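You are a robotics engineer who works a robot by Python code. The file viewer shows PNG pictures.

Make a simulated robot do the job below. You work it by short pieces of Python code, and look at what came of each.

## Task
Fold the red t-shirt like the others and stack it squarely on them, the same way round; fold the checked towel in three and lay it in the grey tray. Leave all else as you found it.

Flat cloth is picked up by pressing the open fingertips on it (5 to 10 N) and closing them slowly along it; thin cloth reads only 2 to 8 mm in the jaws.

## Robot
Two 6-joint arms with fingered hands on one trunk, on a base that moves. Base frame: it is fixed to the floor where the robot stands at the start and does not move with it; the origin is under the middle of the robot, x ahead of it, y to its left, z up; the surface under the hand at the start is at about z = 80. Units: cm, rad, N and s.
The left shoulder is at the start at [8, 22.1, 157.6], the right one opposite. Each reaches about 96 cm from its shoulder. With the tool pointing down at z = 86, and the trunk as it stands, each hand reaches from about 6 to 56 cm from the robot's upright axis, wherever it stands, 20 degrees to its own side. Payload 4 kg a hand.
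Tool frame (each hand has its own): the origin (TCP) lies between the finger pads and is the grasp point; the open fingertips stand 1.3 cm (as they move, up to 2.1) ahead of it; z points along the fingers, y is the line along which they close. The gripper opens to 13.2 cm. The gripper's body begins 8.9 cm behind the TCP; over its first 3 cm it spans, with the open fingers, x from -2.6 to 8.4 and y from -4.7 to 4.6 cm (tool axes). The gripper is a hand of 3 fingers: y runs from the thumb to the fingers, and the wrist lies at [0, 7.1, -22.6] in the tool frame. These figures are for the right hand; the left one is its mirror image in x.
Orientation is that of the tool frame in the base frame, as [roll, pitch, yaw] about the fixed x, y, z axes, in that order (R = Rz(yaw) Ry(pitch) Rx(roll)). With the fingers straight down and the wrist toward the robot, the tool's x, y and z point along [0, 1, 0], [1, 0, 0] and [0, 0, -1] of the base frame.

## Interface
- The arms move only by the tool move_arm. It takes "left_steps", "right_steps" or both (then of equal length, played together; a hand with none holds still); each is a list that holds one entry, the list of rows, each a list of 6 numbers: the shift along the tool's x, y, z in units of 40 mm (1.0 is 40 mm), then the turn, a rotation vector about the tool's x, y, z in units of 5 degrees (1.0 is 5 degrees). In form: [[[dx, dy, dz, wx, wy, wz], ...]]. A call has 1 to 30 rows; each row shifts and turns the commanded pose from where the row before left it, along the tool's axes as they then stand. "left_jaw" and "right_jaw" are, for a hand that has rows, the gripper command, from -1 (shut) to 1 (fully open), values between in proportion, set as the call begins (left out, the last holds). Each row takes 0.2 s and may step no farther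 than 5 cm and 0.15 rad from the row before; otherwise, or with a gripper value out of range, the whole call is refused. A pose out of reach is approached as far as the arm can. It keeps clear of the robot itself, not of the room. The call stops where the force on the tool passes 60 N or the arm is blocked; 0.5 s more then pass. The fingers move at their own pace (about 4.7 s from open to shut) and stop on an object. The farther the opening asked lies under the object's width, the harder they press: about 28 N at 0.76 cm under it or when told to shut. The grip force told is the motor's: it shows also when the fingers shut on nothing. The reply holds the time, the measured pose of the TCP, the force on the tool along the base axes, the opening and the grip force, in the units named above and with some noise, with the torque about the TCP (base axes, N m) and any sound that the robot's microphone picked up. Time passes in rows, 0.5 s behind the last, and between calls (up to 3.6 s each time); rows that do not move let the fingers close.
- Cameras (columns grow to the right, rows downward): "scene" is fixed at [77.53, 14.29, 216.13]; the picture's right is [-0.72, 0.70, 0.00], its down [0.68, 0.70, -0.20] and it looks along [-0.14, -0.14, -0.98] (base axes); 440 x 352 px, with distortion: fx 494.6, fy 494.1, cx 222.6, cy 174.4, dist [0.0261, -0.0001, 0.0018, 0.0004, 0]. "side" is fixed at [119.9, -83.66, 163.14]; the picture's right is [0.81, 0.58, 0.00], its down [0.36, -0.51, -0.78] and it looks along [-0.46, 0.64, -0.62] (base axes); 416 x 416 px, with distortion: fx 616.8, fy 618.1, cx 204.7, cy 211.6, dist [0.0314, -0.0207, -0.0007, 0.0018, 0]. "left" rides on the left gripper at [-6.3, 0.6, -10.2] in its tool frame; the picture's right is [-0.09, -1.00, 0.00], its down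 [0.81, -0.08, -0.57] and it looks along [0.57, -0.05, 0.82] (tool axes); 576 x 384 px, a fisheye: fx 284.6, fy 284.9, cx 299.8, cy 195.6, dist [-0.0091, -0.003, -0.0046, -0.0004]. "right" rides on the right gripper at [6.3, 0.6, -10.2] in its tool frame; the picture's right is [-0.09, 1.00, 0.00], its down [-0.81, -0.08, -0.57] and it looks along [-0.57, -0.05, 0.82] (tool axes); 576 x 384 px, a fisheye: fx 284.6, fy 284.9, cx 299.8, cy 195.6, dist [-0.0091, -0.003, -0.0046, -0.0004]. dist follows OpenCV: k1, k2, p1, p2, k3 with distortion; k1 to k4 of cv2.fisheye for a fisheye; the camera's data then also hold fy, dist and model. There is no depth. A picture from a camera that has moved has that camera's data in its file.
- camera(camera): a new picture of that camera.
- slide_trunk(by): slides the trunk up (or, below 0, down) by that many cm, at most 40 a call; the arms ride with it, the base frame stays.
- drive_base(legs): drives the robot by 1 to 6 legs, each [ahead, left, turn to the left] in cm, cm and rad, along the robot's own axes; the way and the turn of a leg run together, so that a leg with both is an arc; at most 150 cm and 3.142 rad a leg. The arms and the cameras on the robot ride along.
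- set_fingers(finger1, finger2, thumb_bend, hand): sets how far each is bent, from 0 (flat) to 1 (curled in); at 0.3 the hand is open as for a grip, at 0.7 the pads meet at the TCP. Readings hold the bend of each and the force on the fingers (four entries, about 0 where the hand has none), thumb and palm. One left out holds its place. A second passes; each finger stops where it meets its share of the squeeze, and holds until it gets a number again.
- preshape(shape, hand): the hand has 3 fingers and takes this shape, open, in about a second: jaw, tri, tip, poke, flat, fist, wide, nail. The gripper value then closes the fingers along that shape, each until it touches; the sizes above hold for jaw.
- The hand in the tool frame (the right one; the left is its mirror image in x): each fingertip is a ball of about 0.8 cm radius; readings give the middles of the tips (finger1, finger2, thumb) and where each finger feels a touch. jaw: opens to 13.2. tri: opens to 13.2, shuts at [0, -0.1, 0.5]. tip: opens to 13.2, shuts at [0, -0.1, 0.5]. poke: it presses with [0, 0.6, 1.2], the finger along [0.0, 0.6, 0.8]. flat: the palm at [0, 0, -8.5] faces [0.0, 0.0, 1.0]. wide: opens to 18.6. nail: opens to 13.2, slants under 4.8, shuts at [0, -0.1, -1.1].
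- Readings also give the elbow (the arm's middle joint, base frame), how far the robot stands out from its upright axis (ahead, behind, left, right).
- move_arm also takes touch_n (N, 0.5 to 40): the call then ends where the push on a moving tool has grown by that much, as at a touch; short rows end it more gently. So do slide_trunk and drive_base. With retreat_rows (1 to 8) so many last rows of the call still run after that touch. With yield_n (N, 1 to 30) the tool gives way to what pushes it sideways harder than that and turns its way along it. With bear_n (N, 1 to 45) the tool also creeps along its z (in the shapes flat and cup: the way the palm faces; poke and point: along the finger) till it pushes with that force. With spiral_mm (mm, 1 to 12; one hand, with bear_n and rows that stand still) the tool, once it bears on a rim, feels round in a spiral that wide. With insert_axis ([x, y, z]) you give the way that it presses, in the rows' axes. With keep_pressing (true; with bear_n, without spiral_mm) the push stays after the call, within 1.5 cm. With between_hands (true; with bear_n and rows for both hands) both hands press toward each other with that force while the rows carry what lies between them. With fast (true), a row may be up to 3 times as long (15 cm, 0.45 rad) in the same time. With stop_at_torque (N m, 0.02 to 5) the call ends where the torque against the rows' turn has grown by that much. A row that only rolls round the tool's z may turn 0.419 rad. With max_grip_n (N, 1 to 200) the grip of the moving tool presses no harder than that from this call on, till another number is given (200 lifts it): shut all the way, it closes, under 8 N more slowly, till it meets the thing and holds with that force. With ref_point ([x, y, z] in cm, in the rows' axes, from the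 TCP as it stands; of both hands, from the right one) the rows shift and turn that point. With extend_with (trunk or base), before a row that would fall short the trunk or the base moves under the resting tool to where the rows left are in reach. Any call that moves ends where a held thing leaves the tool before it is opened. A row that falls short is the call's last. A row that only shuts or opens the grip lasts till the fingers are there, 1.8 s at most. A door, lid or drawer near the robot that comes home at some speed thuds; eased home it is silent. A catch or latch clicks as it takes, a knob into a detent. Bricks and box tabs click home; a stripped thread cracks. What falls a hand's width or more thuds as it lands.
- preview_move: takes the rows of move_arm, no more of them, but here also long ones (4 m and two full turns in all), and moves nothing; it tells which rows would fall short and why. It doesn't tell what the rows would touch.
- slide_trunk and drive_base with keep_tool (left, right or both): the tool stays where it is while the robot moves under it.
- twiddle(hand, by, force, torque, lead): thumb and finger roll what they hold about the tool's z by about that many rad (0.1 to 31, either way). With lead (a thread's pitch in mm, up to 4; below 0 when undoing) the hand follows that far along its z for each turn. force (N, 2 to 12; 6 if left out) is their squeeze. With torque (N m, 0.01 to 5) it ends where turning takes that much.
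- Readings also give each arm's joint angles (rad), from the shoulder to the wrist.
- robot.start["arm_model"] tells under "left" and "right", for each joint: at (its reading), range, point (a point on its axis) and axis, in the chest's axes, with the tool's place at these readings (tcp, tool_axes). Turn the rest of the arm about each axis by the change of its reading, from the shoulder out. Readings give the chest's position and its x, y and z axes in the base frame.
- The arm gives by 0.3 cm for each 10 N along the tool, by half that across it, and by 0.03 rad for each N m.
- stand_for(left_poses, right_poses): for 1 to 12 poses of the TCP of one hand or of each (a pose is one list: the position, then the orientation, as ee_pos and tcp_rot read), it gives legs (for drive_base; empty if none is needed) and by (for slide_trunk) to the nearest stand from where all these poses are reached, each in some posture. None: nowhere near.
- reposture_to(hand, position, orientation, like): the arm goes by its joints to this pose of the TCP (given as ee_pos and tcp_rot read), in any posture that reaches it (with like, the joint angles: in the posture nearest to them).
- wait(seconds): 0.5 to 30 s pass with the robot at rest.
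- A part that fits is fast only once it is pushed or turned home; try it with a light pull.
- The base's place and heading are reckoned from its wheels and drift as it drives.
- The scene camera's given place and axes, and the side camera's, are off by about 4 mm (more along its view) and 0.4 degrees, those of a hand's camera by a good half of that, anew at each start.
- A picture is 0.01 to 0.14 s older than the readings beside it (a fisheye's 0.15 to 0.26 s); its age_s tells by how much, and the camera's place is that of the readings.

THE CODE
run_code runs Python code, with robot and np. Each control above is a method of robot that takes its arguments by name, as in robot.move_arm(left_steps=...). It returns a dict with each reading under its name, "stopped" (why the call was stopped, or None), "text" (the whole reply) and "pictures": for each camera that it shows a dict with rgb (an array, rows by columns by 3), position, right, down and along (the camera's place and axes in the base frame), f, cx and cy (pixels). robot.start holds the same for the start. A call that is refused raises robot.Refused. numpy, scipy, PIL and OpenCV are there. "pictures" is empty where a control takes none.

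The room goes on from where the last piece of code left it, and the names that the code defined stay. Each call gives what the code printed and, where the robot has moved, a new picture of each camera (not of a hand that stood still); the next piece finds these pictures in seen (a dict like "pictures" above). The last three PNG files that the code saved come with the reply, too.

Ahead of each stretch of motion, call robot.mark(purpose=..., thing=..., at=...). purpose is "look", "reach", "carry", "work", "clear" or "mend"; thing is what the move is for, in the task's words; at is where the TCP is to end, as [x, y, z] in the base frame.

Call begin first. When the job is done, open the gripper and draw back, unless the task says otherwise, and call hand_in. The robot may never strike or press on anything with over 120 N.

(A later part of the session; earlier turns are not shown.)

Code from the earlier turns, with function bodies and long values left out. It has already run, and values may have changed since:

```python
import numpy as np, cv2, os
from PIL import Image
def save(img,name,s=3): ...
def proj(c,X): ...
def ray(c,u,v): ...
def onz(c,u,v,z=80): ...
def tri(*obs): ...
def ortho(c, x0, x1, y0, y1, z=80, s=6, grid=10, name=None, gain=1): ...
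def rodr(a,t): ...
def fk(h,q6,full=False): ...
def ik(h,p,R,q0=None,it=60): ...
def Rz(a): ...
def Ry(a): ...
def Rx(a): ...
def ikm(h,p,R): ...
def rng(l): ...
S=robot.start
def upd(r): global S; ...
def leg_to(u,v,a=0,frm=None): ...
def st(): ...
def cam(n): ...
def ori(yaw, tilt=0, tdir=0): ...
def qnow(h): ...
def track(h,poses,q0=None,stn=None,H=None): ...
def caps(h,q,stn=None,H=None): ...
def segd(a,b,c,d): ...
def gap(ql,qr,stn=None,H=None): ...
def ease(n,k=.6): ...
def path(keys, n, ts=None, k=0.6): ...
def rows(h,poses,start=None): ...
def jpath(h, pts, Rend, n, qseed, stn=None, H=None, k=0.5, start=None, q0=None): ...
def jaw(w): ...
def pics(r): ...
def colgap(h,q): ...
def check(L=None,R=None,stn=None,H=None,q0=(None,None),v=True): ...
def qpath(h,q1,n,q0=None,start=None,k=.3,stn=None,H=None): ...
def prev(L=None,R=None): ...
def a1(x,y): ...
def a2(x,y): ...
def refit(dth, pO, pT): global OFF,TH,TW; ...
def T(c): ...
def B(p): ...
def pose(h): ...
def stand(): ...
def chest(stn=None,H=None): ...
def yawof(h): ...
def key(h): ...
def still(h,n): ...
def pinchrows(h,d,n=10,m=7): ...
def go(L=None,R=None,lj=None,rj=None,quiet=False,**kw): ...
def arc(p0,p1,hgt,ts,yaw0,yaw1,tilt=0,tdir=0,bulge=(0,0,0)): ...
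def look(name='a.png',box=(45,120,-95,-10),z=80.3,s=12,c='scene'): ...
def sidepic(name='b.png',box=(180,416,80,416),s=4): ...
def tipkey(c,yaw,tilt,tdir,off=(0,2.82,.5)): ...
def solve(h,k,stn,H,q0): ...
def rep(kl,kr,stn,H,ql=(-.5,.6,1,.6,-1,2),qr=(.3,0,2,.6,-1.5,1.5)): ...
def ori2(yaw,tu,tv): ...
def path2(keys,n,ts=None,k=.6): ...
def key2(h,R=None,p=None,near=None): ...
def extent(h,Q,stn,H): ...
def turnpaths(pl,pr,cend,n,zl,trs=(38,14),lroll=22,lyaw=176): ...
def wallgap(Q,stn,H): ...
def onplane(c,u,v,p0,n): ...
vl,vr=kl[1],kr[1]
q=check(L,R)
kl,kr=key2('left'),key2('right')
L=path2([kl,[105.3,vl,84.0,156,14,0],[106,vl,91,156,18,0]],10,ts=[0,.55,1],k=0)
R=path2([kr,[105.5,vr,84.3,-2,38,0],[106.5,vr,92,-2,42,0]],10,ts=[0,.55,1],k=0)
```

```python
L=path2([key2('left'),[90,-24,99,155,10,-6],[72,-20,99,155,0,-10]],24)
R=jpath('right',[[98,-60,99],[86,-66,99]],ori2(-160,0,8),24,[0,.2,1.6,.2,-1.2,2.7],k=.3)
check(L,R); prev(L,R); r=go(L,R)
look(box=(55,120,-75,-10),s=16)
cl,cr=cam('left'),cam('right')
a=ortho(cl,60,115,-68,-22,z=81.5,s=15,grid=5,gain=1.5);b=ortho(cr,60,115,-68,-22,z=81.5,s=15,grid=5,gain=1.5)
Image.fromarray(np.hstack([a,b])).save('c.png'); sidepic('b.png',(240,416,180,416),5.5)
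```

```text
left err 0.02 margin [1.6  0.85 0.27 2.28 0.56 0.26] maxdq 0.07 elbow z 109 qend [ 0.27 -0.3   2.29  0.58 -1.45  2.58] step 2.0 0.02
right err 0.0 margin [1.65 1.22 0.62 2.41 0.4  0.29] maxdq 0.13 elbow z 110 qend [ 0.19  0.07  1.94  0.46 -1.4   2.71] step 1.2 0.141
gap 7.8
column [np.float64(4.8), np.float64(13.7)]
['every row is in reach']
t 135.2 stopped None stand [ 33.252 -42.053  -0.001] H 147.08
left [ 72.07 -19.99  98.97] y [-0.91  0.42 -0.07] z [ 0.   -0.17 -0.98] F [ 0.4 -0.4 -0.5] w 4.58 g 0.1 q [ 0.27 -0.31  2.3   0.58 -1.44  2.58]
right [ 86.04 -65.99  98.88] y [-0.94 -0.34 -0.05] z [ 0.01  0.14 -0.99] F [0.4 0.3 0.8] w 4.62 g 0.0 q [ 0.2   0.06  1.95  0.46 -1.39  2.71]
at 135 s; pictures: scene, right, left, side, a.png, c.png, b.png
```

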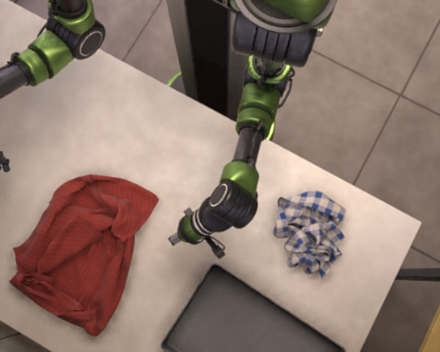

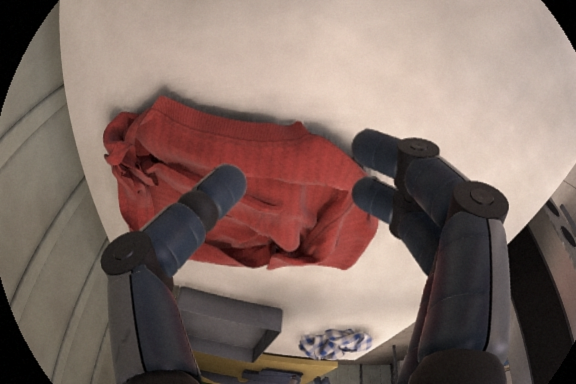

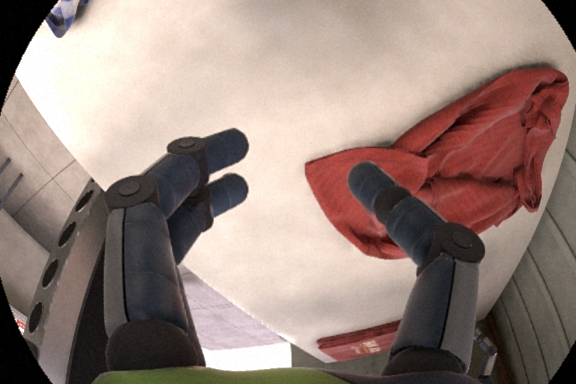

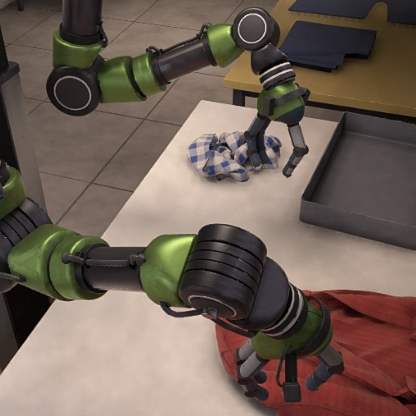

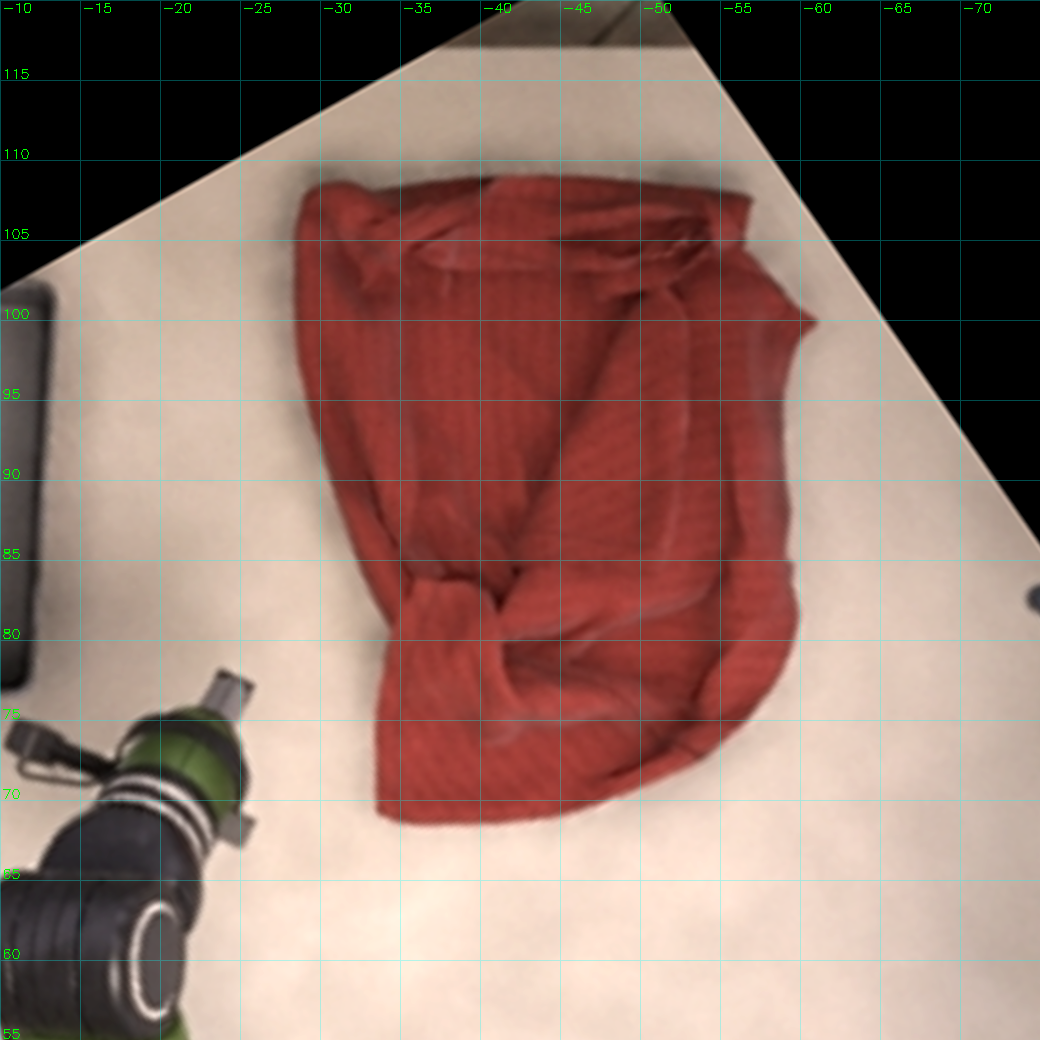

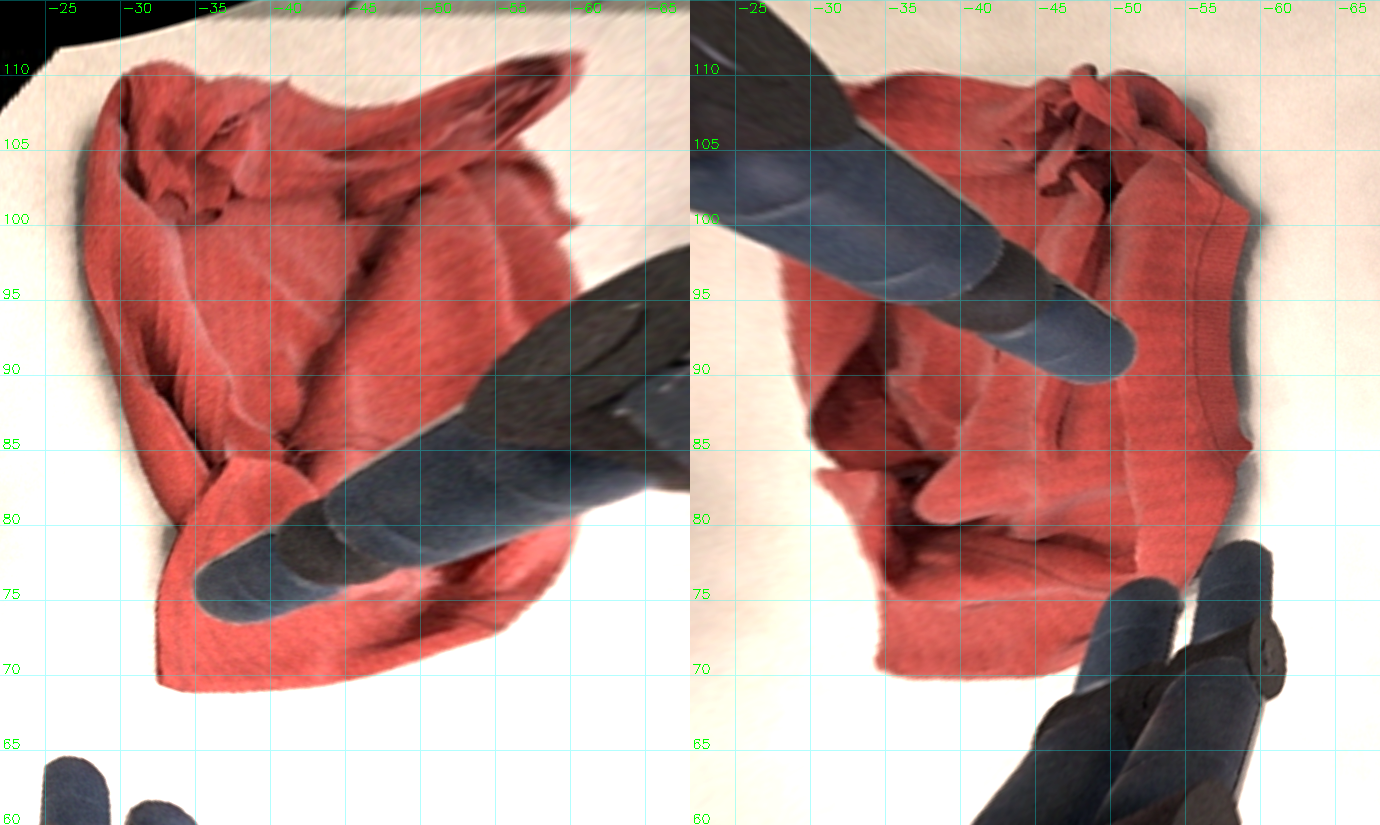

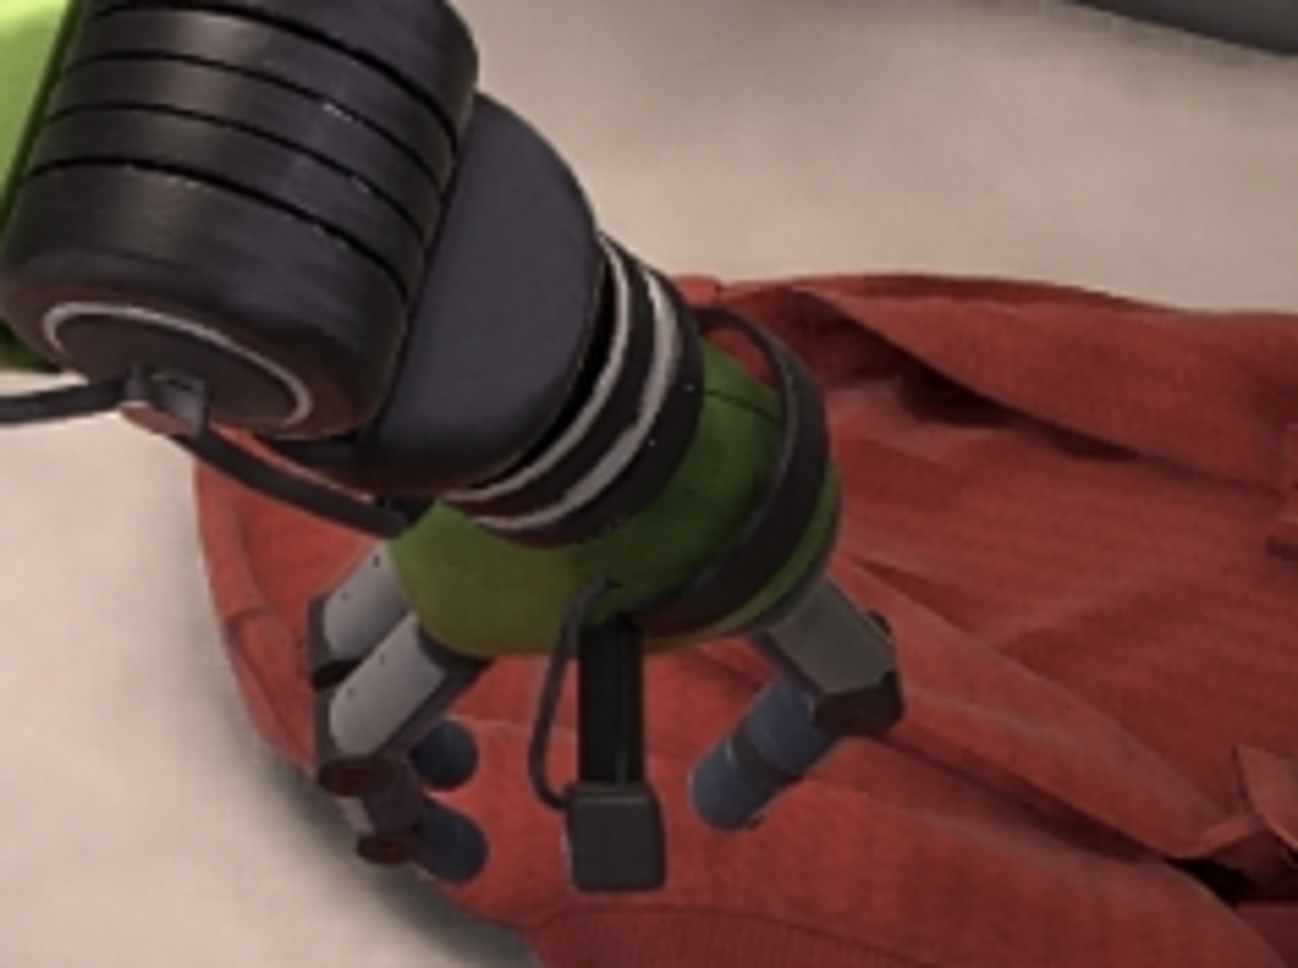

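```python
cc=cam('scene')
def sc(u,v,z=80.3): return (cc,*proj(cc,[[u,v,z]])[0])
def oc(c,u,v,z): return (c,*proj(c,[[u,v,z]])[0])
print('tipR',tri(sc(100,-61.1),oc(cr,100.8,-59.3,81.5)))
print('sleeve tip',tri(sc(69.2,-33.5),oc(cl,69.4,-32.5,81.5)),tri(sc(69.2,-33.5),oc(cr,70.4,-34.4,81.5)))
print('seam',tri(sc(72.6,-53.6),oc(cl,73,-55.5,81.5)))
print('point',tri(sc(81,-41.2),oc(cr,81.2,-37,81.5)))
print('shoulderR',tri(sc(104.3,-56.6),oc(cr,104.3,-53,81.5)),tri(oc(cl,104.7,-56.6,81.5),oc(cr,104.3,-53,81.5)))
print('ridge',tri(oc(cl,103.3,-52.3,81.5),oc(cr,101.8,-48.2,81.5)))
save(np.clip(cr['rgb'][80:290,90:400]*1.4,0,255).astype(np.uint8),'a.png',4.4)
save(np.clip(cl['rgb'][50:280,290:576]*1.4,0,255).astype(np.uint8),'b.png',4.6)
```

```text
tipR (array([ 99.78, -60.11,  83.08]), array([0.23, 0.23]))
sleeve tip (array([ 69.17, -33.52,  80.17]), array([0.02, 0.02])) (array([ 69.55, -33.3 ,  80.72]), array([0.34, 0.34]))
seam (array([ 72.91, -52.59,  83.29]), array([0.18, 0.18]))
point (array([ 81.35, -40.26,  83.84]), array([0.42, 0.42]))
shoulderR (array([103.16, -55.04,  84.08]), array([0.45, 0.45])) (array([103.21, -54.24,  82.98]), array([0.14, 0.14]))
ridge (array([101.16, -49.62,  83.17]), array([0.22, 0.22]))
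at 135 s; pictures: a.png, b.png
```

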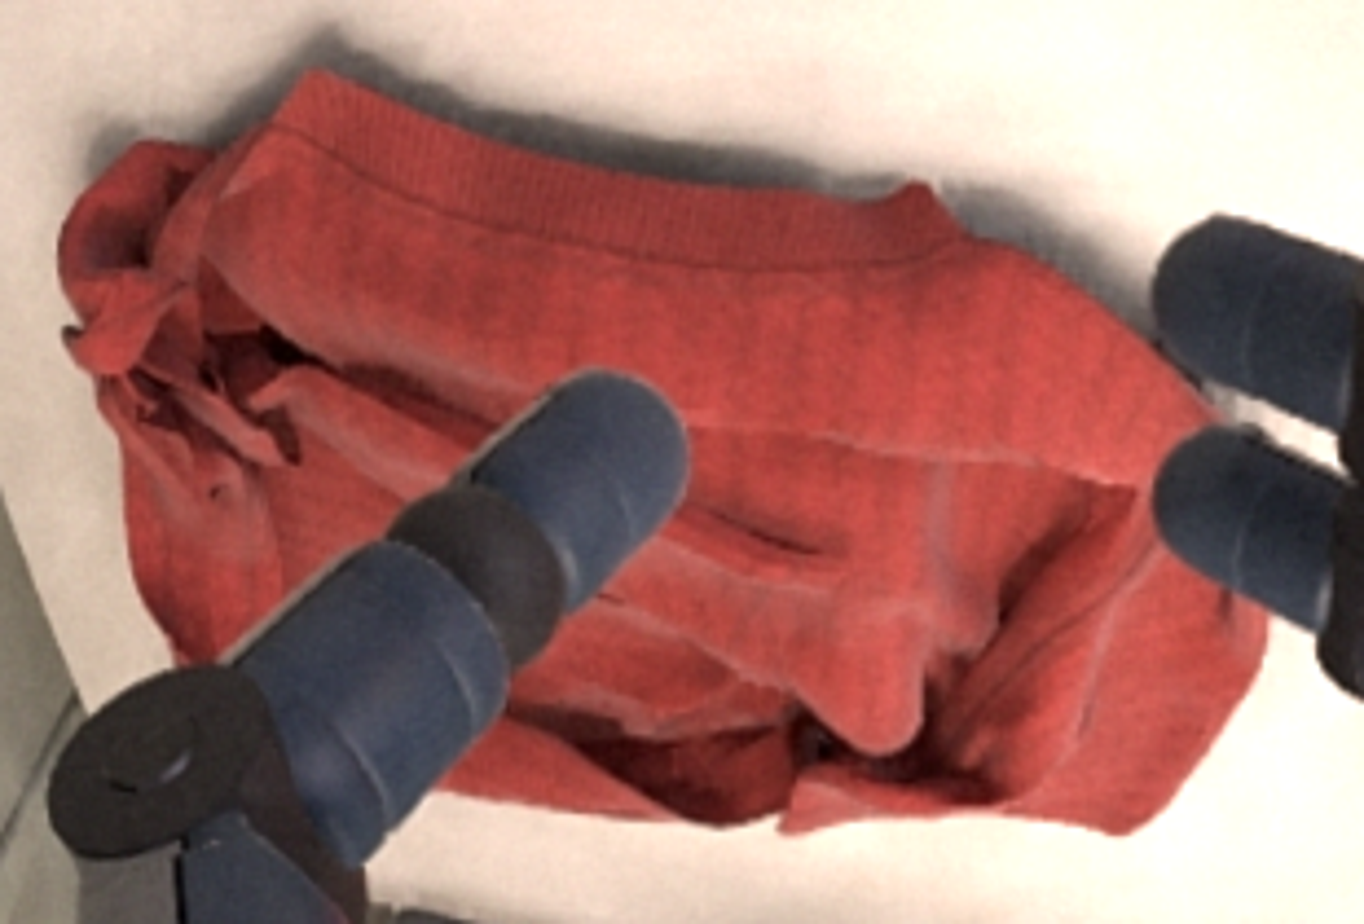

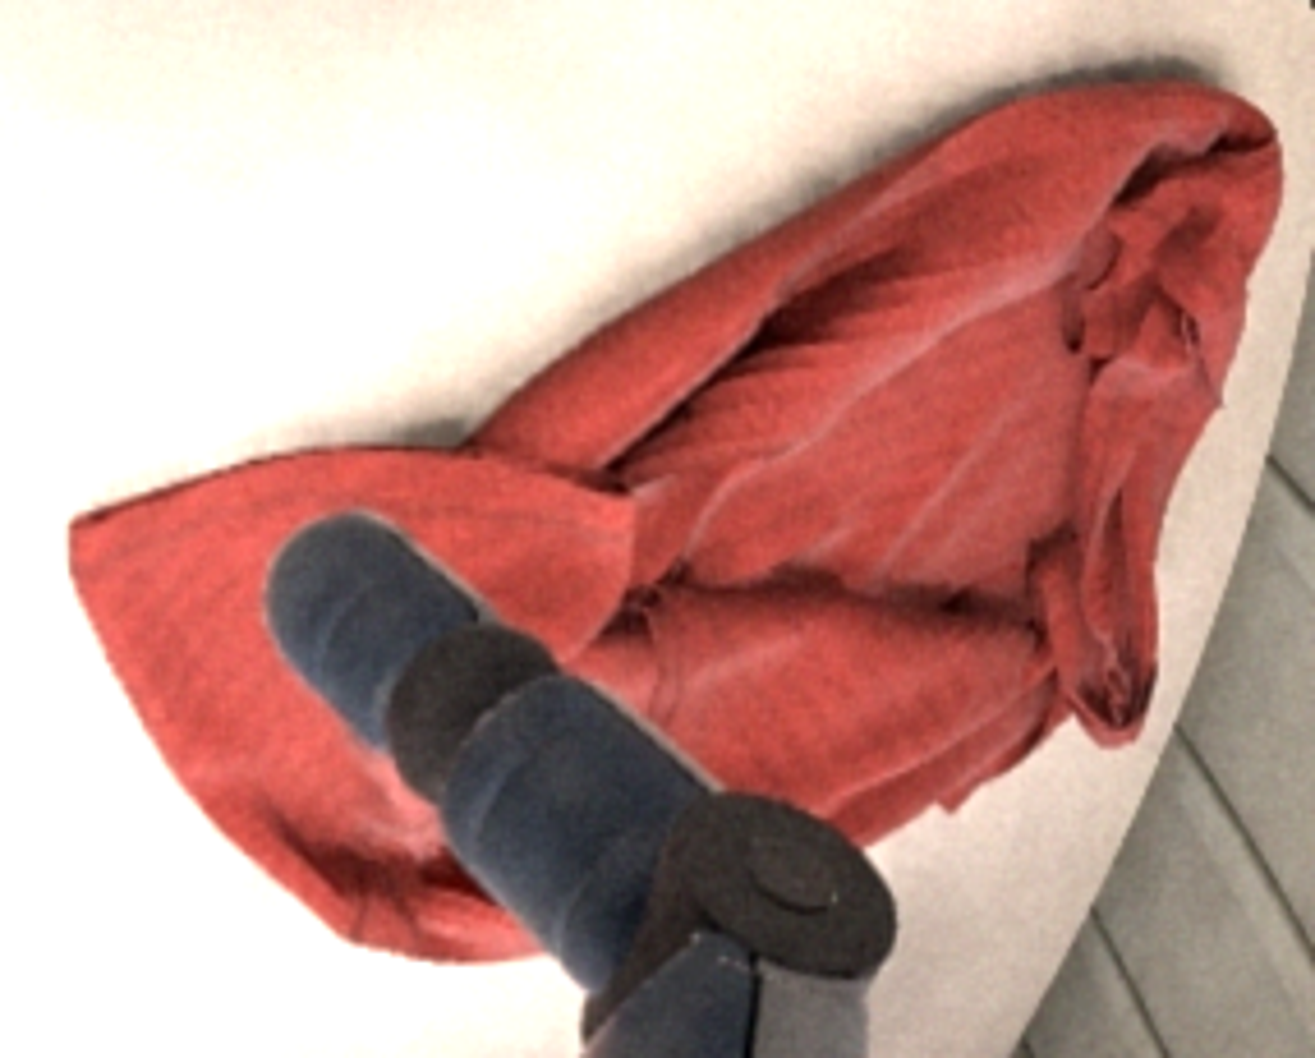

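```python
def tv(t,d): return [t*np.cos(np.radians(d)),t*np.sin(np.radians(d))]
robot.mark(purpose='mend',thing='red t-shirt, open the collar half',at=B([98.8,-58,82.8]))
r=upd(robot.slide_trunk(by=-4.5))
L=path2([key2('left'),[72,-32,87,140,0,0],[72.1,-36.4,82.3,135,0,0]],16)
R=path2([key2('right'),[95,-66,88,-115,*tv(30,70)],[97.6,-62.6,83.3,-103,*tv(35,77)]],16)
check(L,R); prev(L,R); r=go(L,R,lj=jaw(3.6),rj=jaw(4))
cr2=cam('right'); cl2=cam('left')
save(np.clip(cr2['rgb'][40:340,120:480]*1.4,0,255).astype(np.uint8),'a.png',3.5)
```

```text
left err 0.02 margin [1.45 0.82 0.28 2.3  0.58 0.3 ] maxdq 0.07 elbow z 105 qend [-0.41 -0.26  1.92  0.28 -1.02  2.7 ] step 1.7 0.038
right err 0.01 margin [1.5  1.22 0.54 1.57 0.46 0.33] maxdq 0.15 elbow z 105 qend [ 0.31  0.61  0.57  1.3  -1.55  1.18] step 1.7 0.091
gap 27.6
column [np.float64(4.9), np.float64(13.8)]
['every row is in reach']
t 140.2 stopped None stand [ 33.252 -42.053  -0.001] H 142.58
left [ 72.07 -36.41  82.2 ] y [-0.71  0.71  0.01] z [-0.    0.01 -1.  ] F [-0.1 -0.1  0.2] w 3.54 g 0.1 q [-0.43 -0.27  1.94  0.26 -1.02  2.72]
right [ 97.67 -62.64  83.24] y [-0.18 -0.8  -0.57] z [ 0.14  0.56 -0.82] F [-1.   0.3  1.8] w 3.9 g 0.1 q [ 0.31  0.58  0.64  1.3  -1.56  1.2 ]
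at 140 s; pictures: scene, right, left, side, a.png
```

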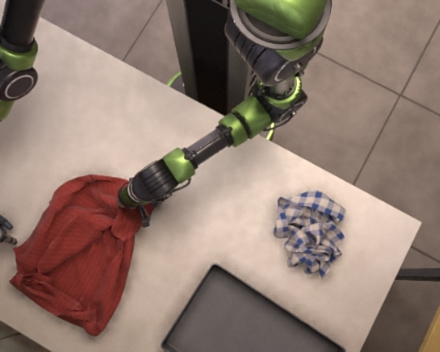

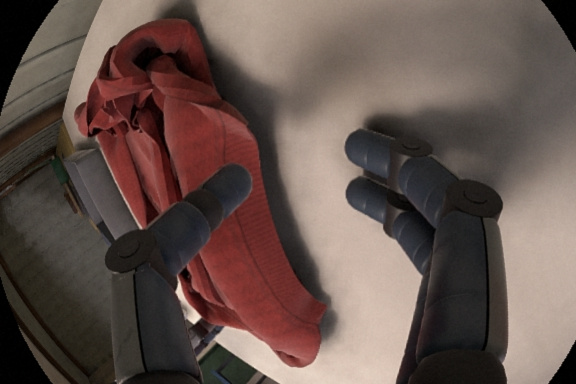

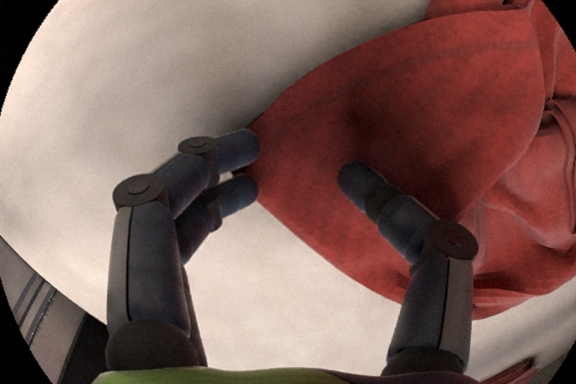

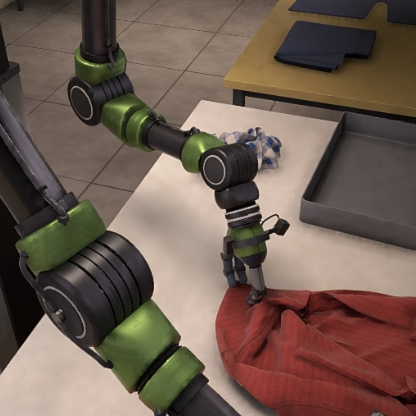

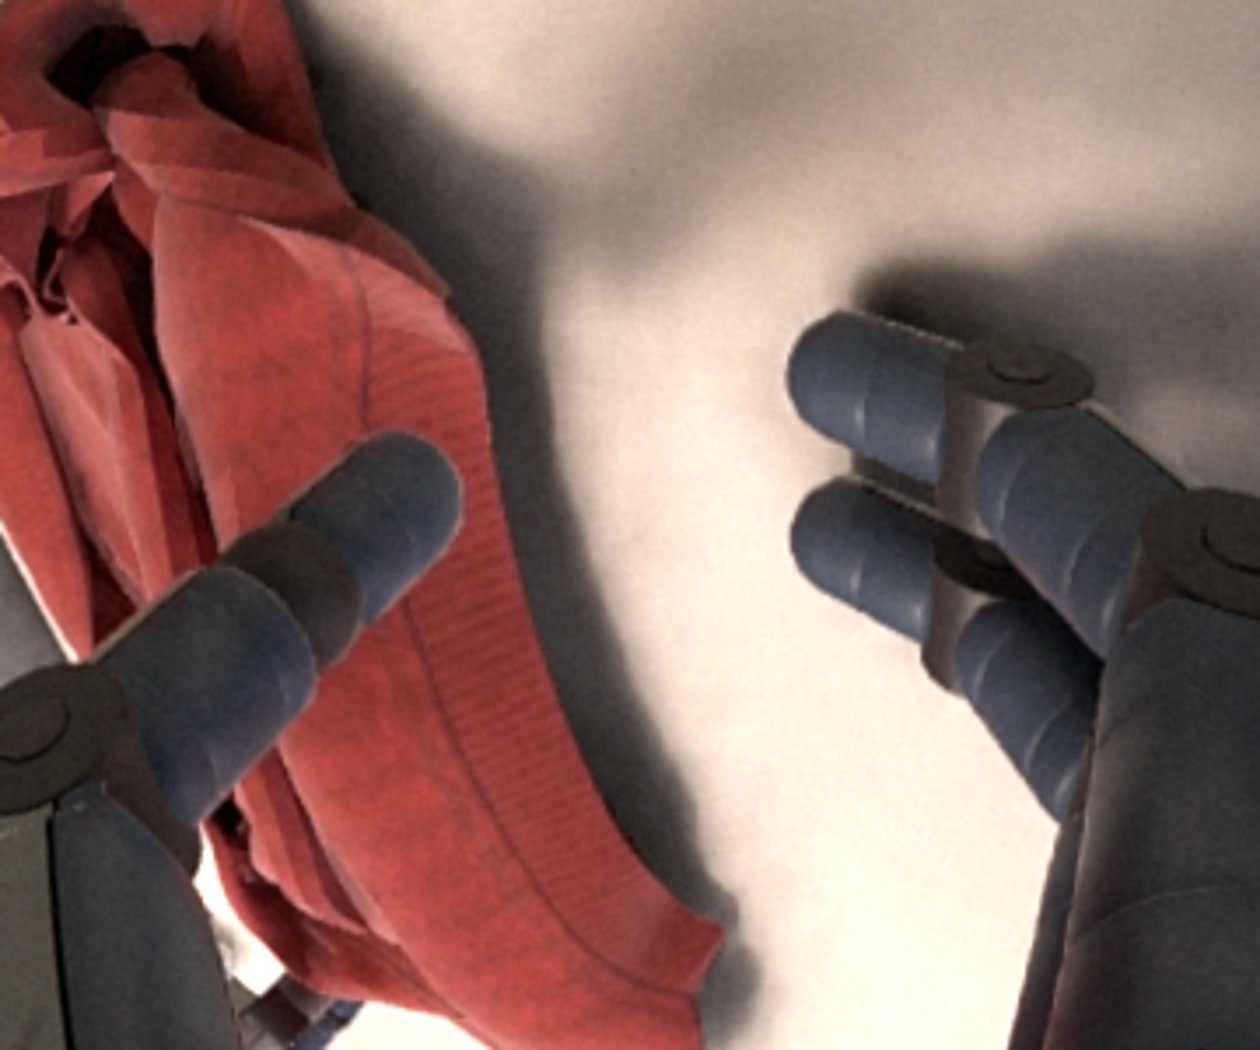

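```python
print(tri((cr2,120+445/3.5,40+300/3.5),(cr,90+318/4.4,80+70/4.4)))
print(tri((cr2,120+725/3.5,40+932/3.5),(cr,90+922/4.4,80+182/4.4)))
print(tri((cr2,120+335/3.5,40+242/3.5),(cr,90+272/4.4,80+122/4.4)))
print(tri((cr2,120+160/3.5,40+197/3.5),(cr,90+205/4.4,80+245/4.4)))
for z in (82,82.5,83): print([onz(cr2,120+x/3.5,40+y/3.5,z).round(1) for x,y in [(482,370),(497,480),(530,620)]],[onz(cr,90+x/4.4,80+y/4.4,z).round(1) for x,y in [(400,105),(470,135),(600,172)]])
```

```text
(array([100.12, -59.73,  82.48]), array([0.05, 0.05]))
(array([ 85.08, -59.19,  80.9 ]), array([0.02, 0.02]))
(array([101.33, -58.24,  82.8 ]), array([0.09, 0.09]))
(array([103.1 , -54.76,  83.53]), array([0.02, 0.02]))
[array([ 98.9, -59.4,  82. ]), array([ 97. , -58.8,  82. ]), array([ 94.3, -58.3,  82. ])] [array([ 98. , -58.9,  82. ]), array([ 96.1, -58.4,  82. ]), array([ 92.8, -58.1,  82. ])]
[array([ 99.1, -59.9,  82.5]), array([ 97.3, -59.4,  82.5]), array([ 94.7, -59. ,  82.5])] [array([ 97.8, -59.2,  82.5]), array([ 96. , -58.7,  82.5]), array([ 92.7, -58.4,  82.5])]
[array([ 99.3, -60.5,  83. ]), array([ 97.6, -60. ,  83. ]), array([ 95.2, -59.6,  83. ])] [array([ 97.6, -59.5,  83. ]), array([ 95.8, -59. ,  83. ]), array([ 92.6, -58.7,  83. ])]
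at 140 s; pictures: none, as the robot has not moved
```

```python
kl,kr=key2('left'),key2('right')
L=path2([kl,[72.2,-36.5,81.42,135,0,0]],6);R=path2([kr,[99.0,-57.4,83.15,-103,*tv(34,77)]],6)
check(L,R); r=go(L,R)
r=go(pinchrows('left',-1.5,9,5),still('right',9),lj=-1,rj=-1) if False else None
cr3=cam('right'); save(np.clip(cr3['rgb'][40:340,120:480]*1.4,0,255).astype(np.uint8),'a.png',3.5)
```

```text
left err 0.01 margin [1.45 0.89 0.65 2.58 0.99 0.3 ] maxdq 0.01 elbow z 105 qend [-0.42 -0.26  1.9   0.28 -0.99  2.7 ] step 0.2 0.002
right err 0.01 margin [1.57 1.56 0.56 1.55 0.47 1.78] maxdq 0.02 elbow z 114 qend [ 0.21  0.6   0.6   1.32 -1.45  1.22] step 1.2 0.004
gap 25.5
column [np.float64(9.3), np.float64(19.8)]
t 141.9 stopped None stand [ 33.252 -42.053  -0.001] H 142.58
left [ 72.23 -36.51  81.61] y [-0.71  0.71 -0.  ] z [ 0.  0. -1.] F [-0.2  0.5  3.7] w 3.61 g 0.0 q [-0.43 -0.27  1.92  0.27 -0.99  2.7 ]
right [ 98.96 -57.43  83.17] y [-0.19 -0.81 -0.56] z [ 0.12  0.54 -0.83] F [-0.8  0.6  2.1] w 3.9 g 0.2 q [ 0.21  0.58  0.65  1.31 -1.46  1.25]
at 142 s; pictures: scene, right, left, side, a.png
```

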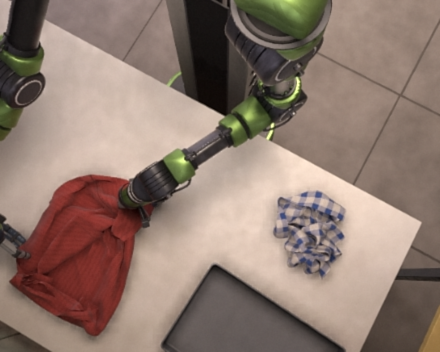

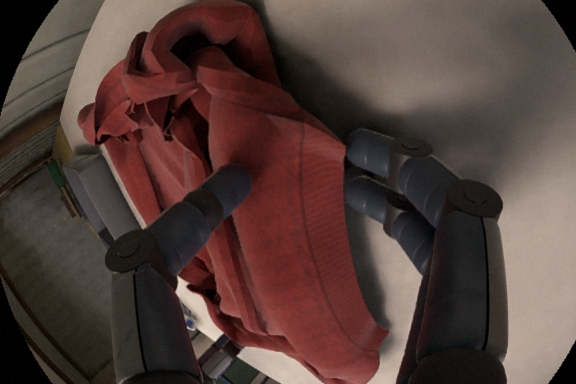

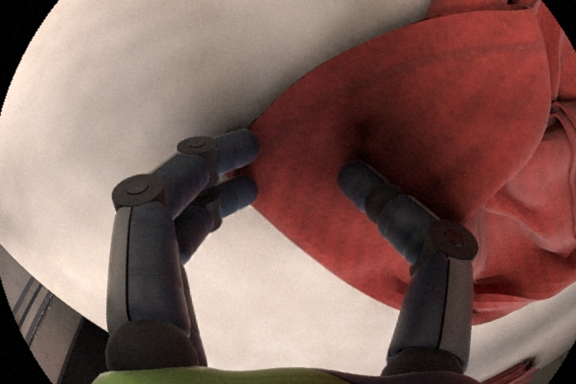

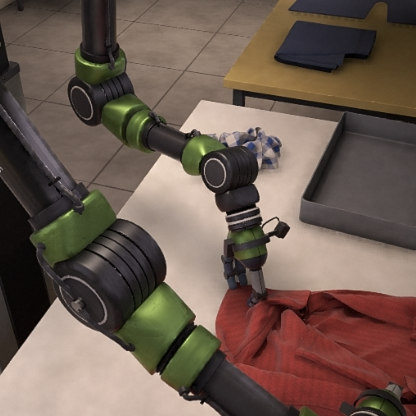

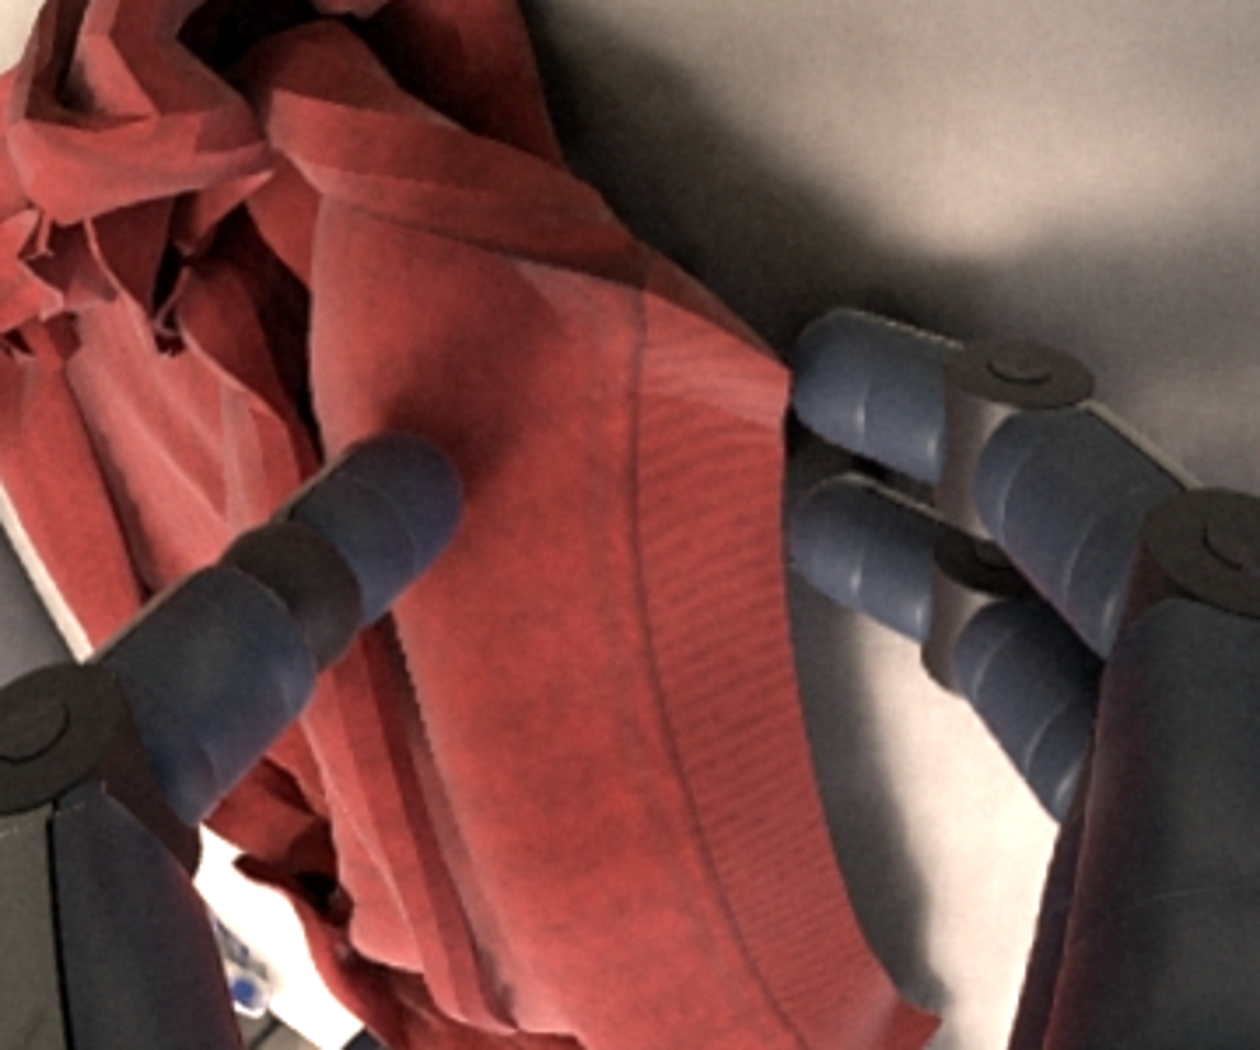

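```python
L=[(p+[0,0,-.1],R_) for p,R_ in pinchrows('left',-1.5,9,5)]
p,R_=pose('right'); R=[(p+np.array([.1,.4,0])*min(1,(i+1)/4),R_) for i in range(9)]
r=go(L,R,lj=-1,rj=-1); print(S['left_fingertips'],S['right_fingertips'])
kl,kr=key2('left'),key2('right')
L=path2([kl,[73.2,-35.5,86,133,0,0],[73.5,-31,91,128,0,0]],10);R=path2([kr,[97,-58,89,-106,*tv(32,72)],[91,-58.5,98,-116,*tv(28,62)]],10)
check(L,R); r=go(L,R); sidepic('b.png',(150,416,150,416),4.5); save(cam('scene')['rgb'][130:352,0:230],'a.png',5)
```

```text
t 144.4 stopped None stand [ 33.252 -42.053  -0.001] H 142.58
left [ 73.33 -37.57  81.62] y [-0.71  0.71 -0.  ] z [ 0. -0. -1.] F [-0.5  0.5  6.6] w 0.0 g 28.3 q [-0.44 -0.23  1.88  0.27 -1.    2.72]
right [ 99.01 -56.97  83.17] y [-0.19 -0.81 -0.56] z [ 0.12  0.55 -0.83] F [-0.5  0.4  2.6] w 0.0 g 27.8 q [ 0.2   0.58  0.65  1.31 -1.45  1.25]
[[-1.16, 0.7, 0.6], [1.19, 0.52, 0.56], [-0.01, -0.54, 0.45]] [[1.24, 0.23, 0.55], [-1.25, 0.52, 0.52], [0.06, -0.53, 0.39]]
left err 0.02 margin [1.44 0.91 0.41 2.42 0.63 0.29] maxdq 0.05 elbow z 105 qend [-0.19 -0.23  2.15  0.45 -1.38  2.46] step 1.5 0.018
right err 0.02 margin [1.65 1.31 0.67 1.56 0.51 1.03] maxdq 0.15 elbow z 106 qend [ 0.22  0.16  1.76  1.12 -1.49  1.98] step 2.2 0.037
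gap 24.0
column [np.float64(8.6), np.float64(14.9)]
t 147.3 stopped None stand [ 33.252 -42.053  -0.001] H 142.58
left [ 73.46 -30.95  90.72] y [-0.62  0.79  0.  ] z [ 0.    0.01 -1.  ] F [ 0.1 -0.8 -0.2] w 0.0 g 28.1 q [-0.2  -0.24  2.16  0.44 -1.37  2.47]
right [ 90.94 -58.5   97.95] y [-0.38 -0.8  -0.47] z [ 0.22  0.41 -0.88] F [-0.4  0.7  0.5] w 0.0 g 28.4 q [ 0.22  0.15  1.78  1.13 -1.49  1.98]
at 149 s; pictures: scene, right, left, side, b.png, a.png
```

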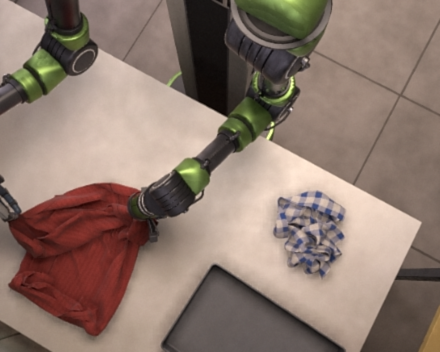

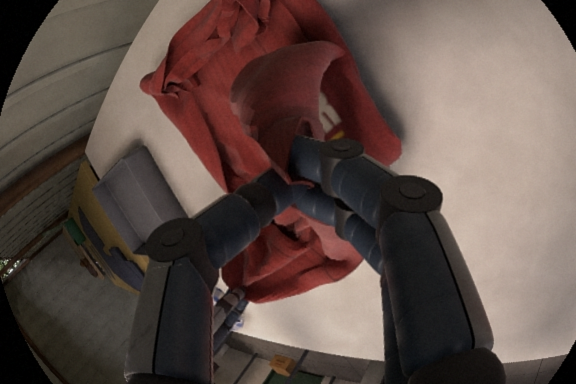

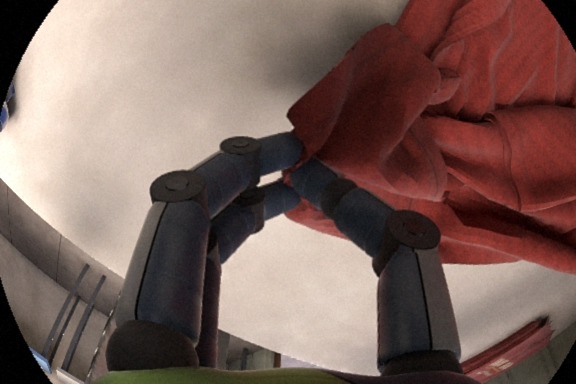

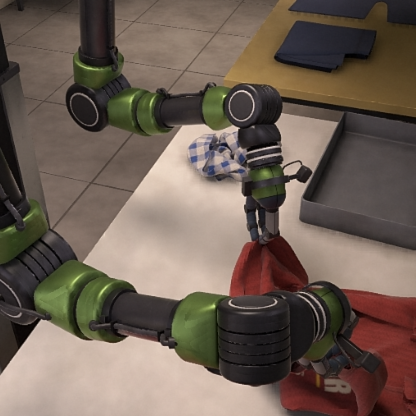

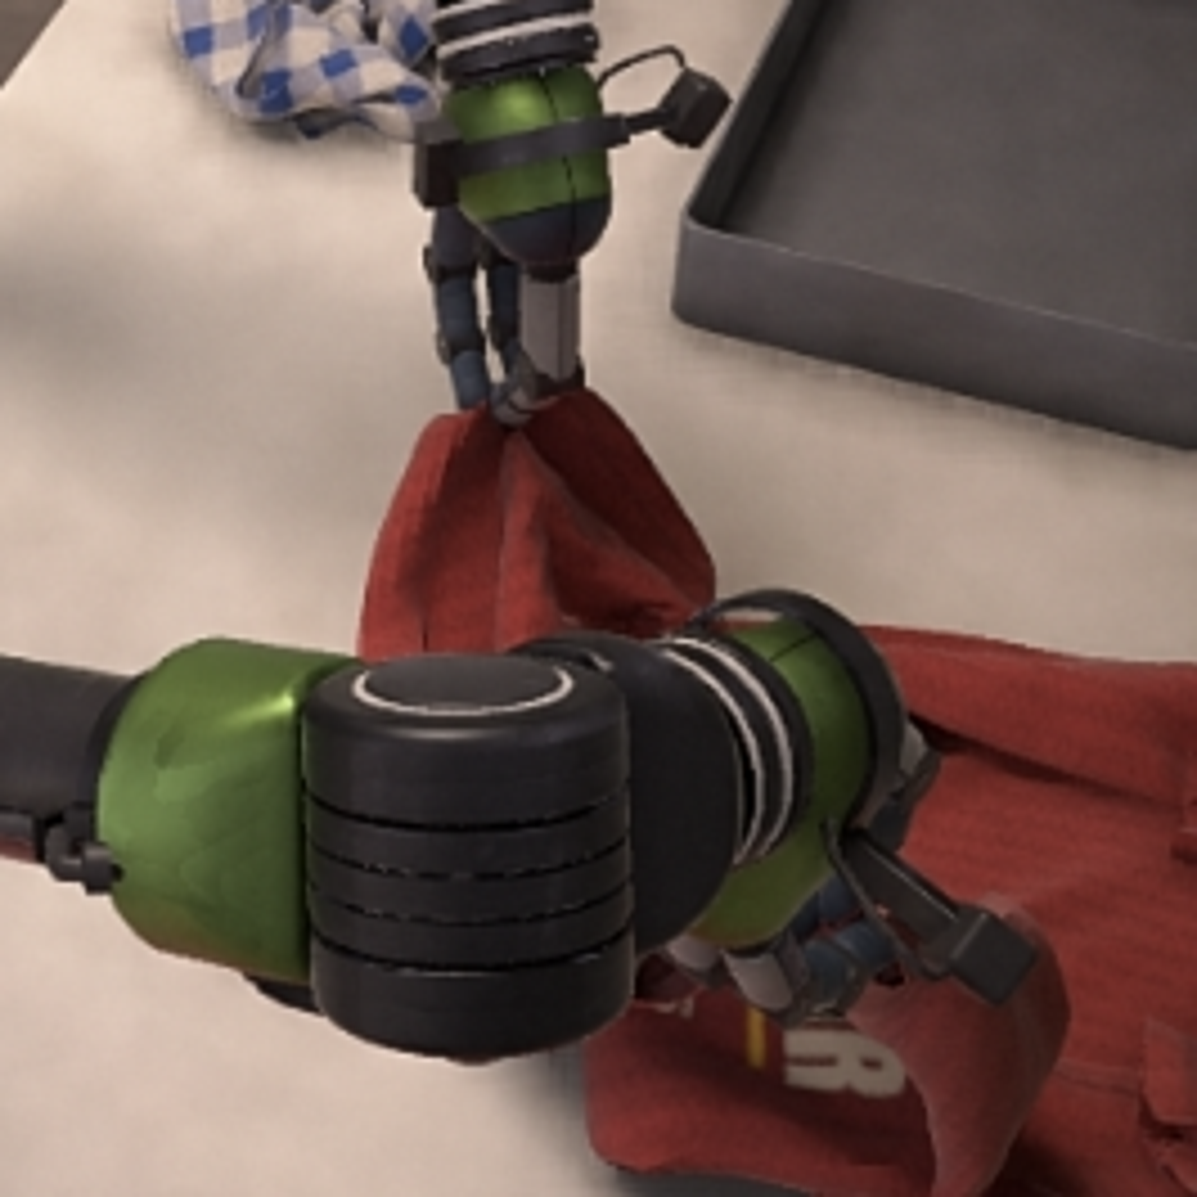

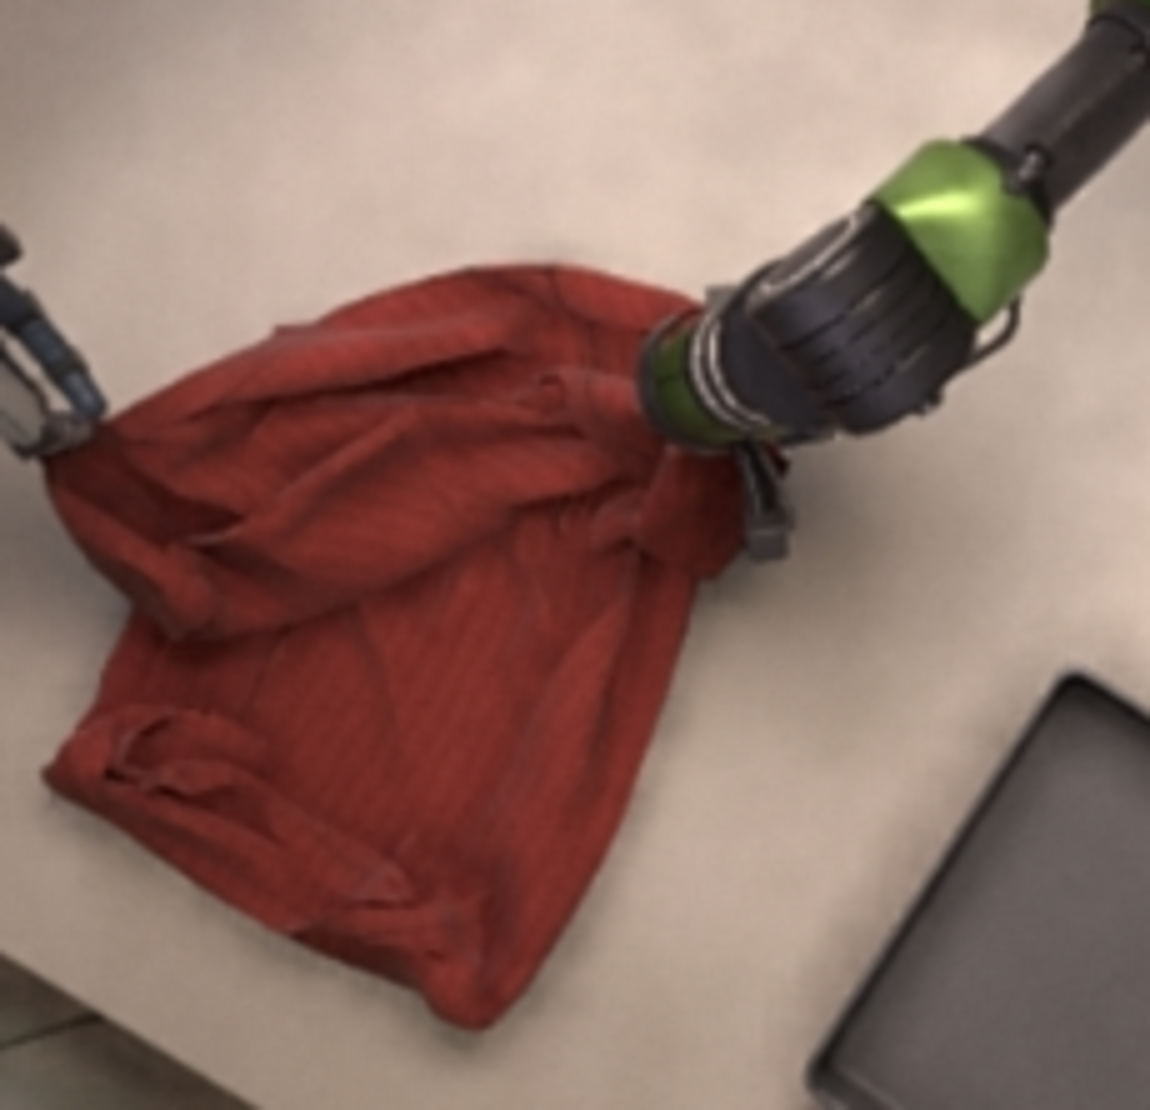

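```python
kl,kr=key2('left'),key2('right')
L=path2([kl,[73.5,-25,95,124,0,0],[74,-21,98,122,0,0]],13);R=path2([kr,[83,-58.5,106,-130,*tv(27,50)],[73,-58,108.5,-145,*tv(24,35)]],13)
q=check(L,R); r=go(L,R,quiet=True)
r=upd(robot.drive_base(legs=[leg_to(18,-42,0)])); st()
sidepic('b.png',(100,416,0,416),3.2); save(cam('scene')['rgb'][60:352,0:280],'a.png',4)
```

```text
left err 0.02 margin [1.69 0.92 0.29 2.21 0.22 0.55] maxdq 0.04 elbow z 105 qend [ 0.17 -0.13  2.28  0.66 -1.79  2.23] step 1.3 0.012
right err 2.07 margin [1.64 0.87 0.   1.75 0.52 0.43] maxdq 0.09 elbow z 105 qend [ 0.2  -0.28  2.57  0.77 -1.42  2.57] step 2.1 0.053
gap 25.7
column [np.float64(8.4), np.float64(5.8)]
>> ['right hand out of reach, approached as far as the arm can: row 11 (row 11: joint 3 at its end (1 is at the shoulder); short by 0.5 cm and 0.017 rad)']
t 158.5 stopped None stand [ 18.123 -42.201   0.006] H 142.58
left [ 58.68 -21.63  97.18] y [-0.54  0.84 -0.  ] z [-0. -0. -1.] F [ 0.2 -0.6 -0.2] w 0.0 g 27.6 q [ 0.14 -0.16  2.28  0.64 -1.75  2.24]
right [ 60.86 -57.99 108.22] y [-0.7  -0.58 -0.42] z [ 0.32  0.27 -0.91] F [-0.7  0.4  1. ] w 0.0 g 27.9 q [ 0.19 -0.24  2.56  0.78 -1.44  2.54]
at 160 s; pictures: scene, right, left, side, b.png, a.png
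```

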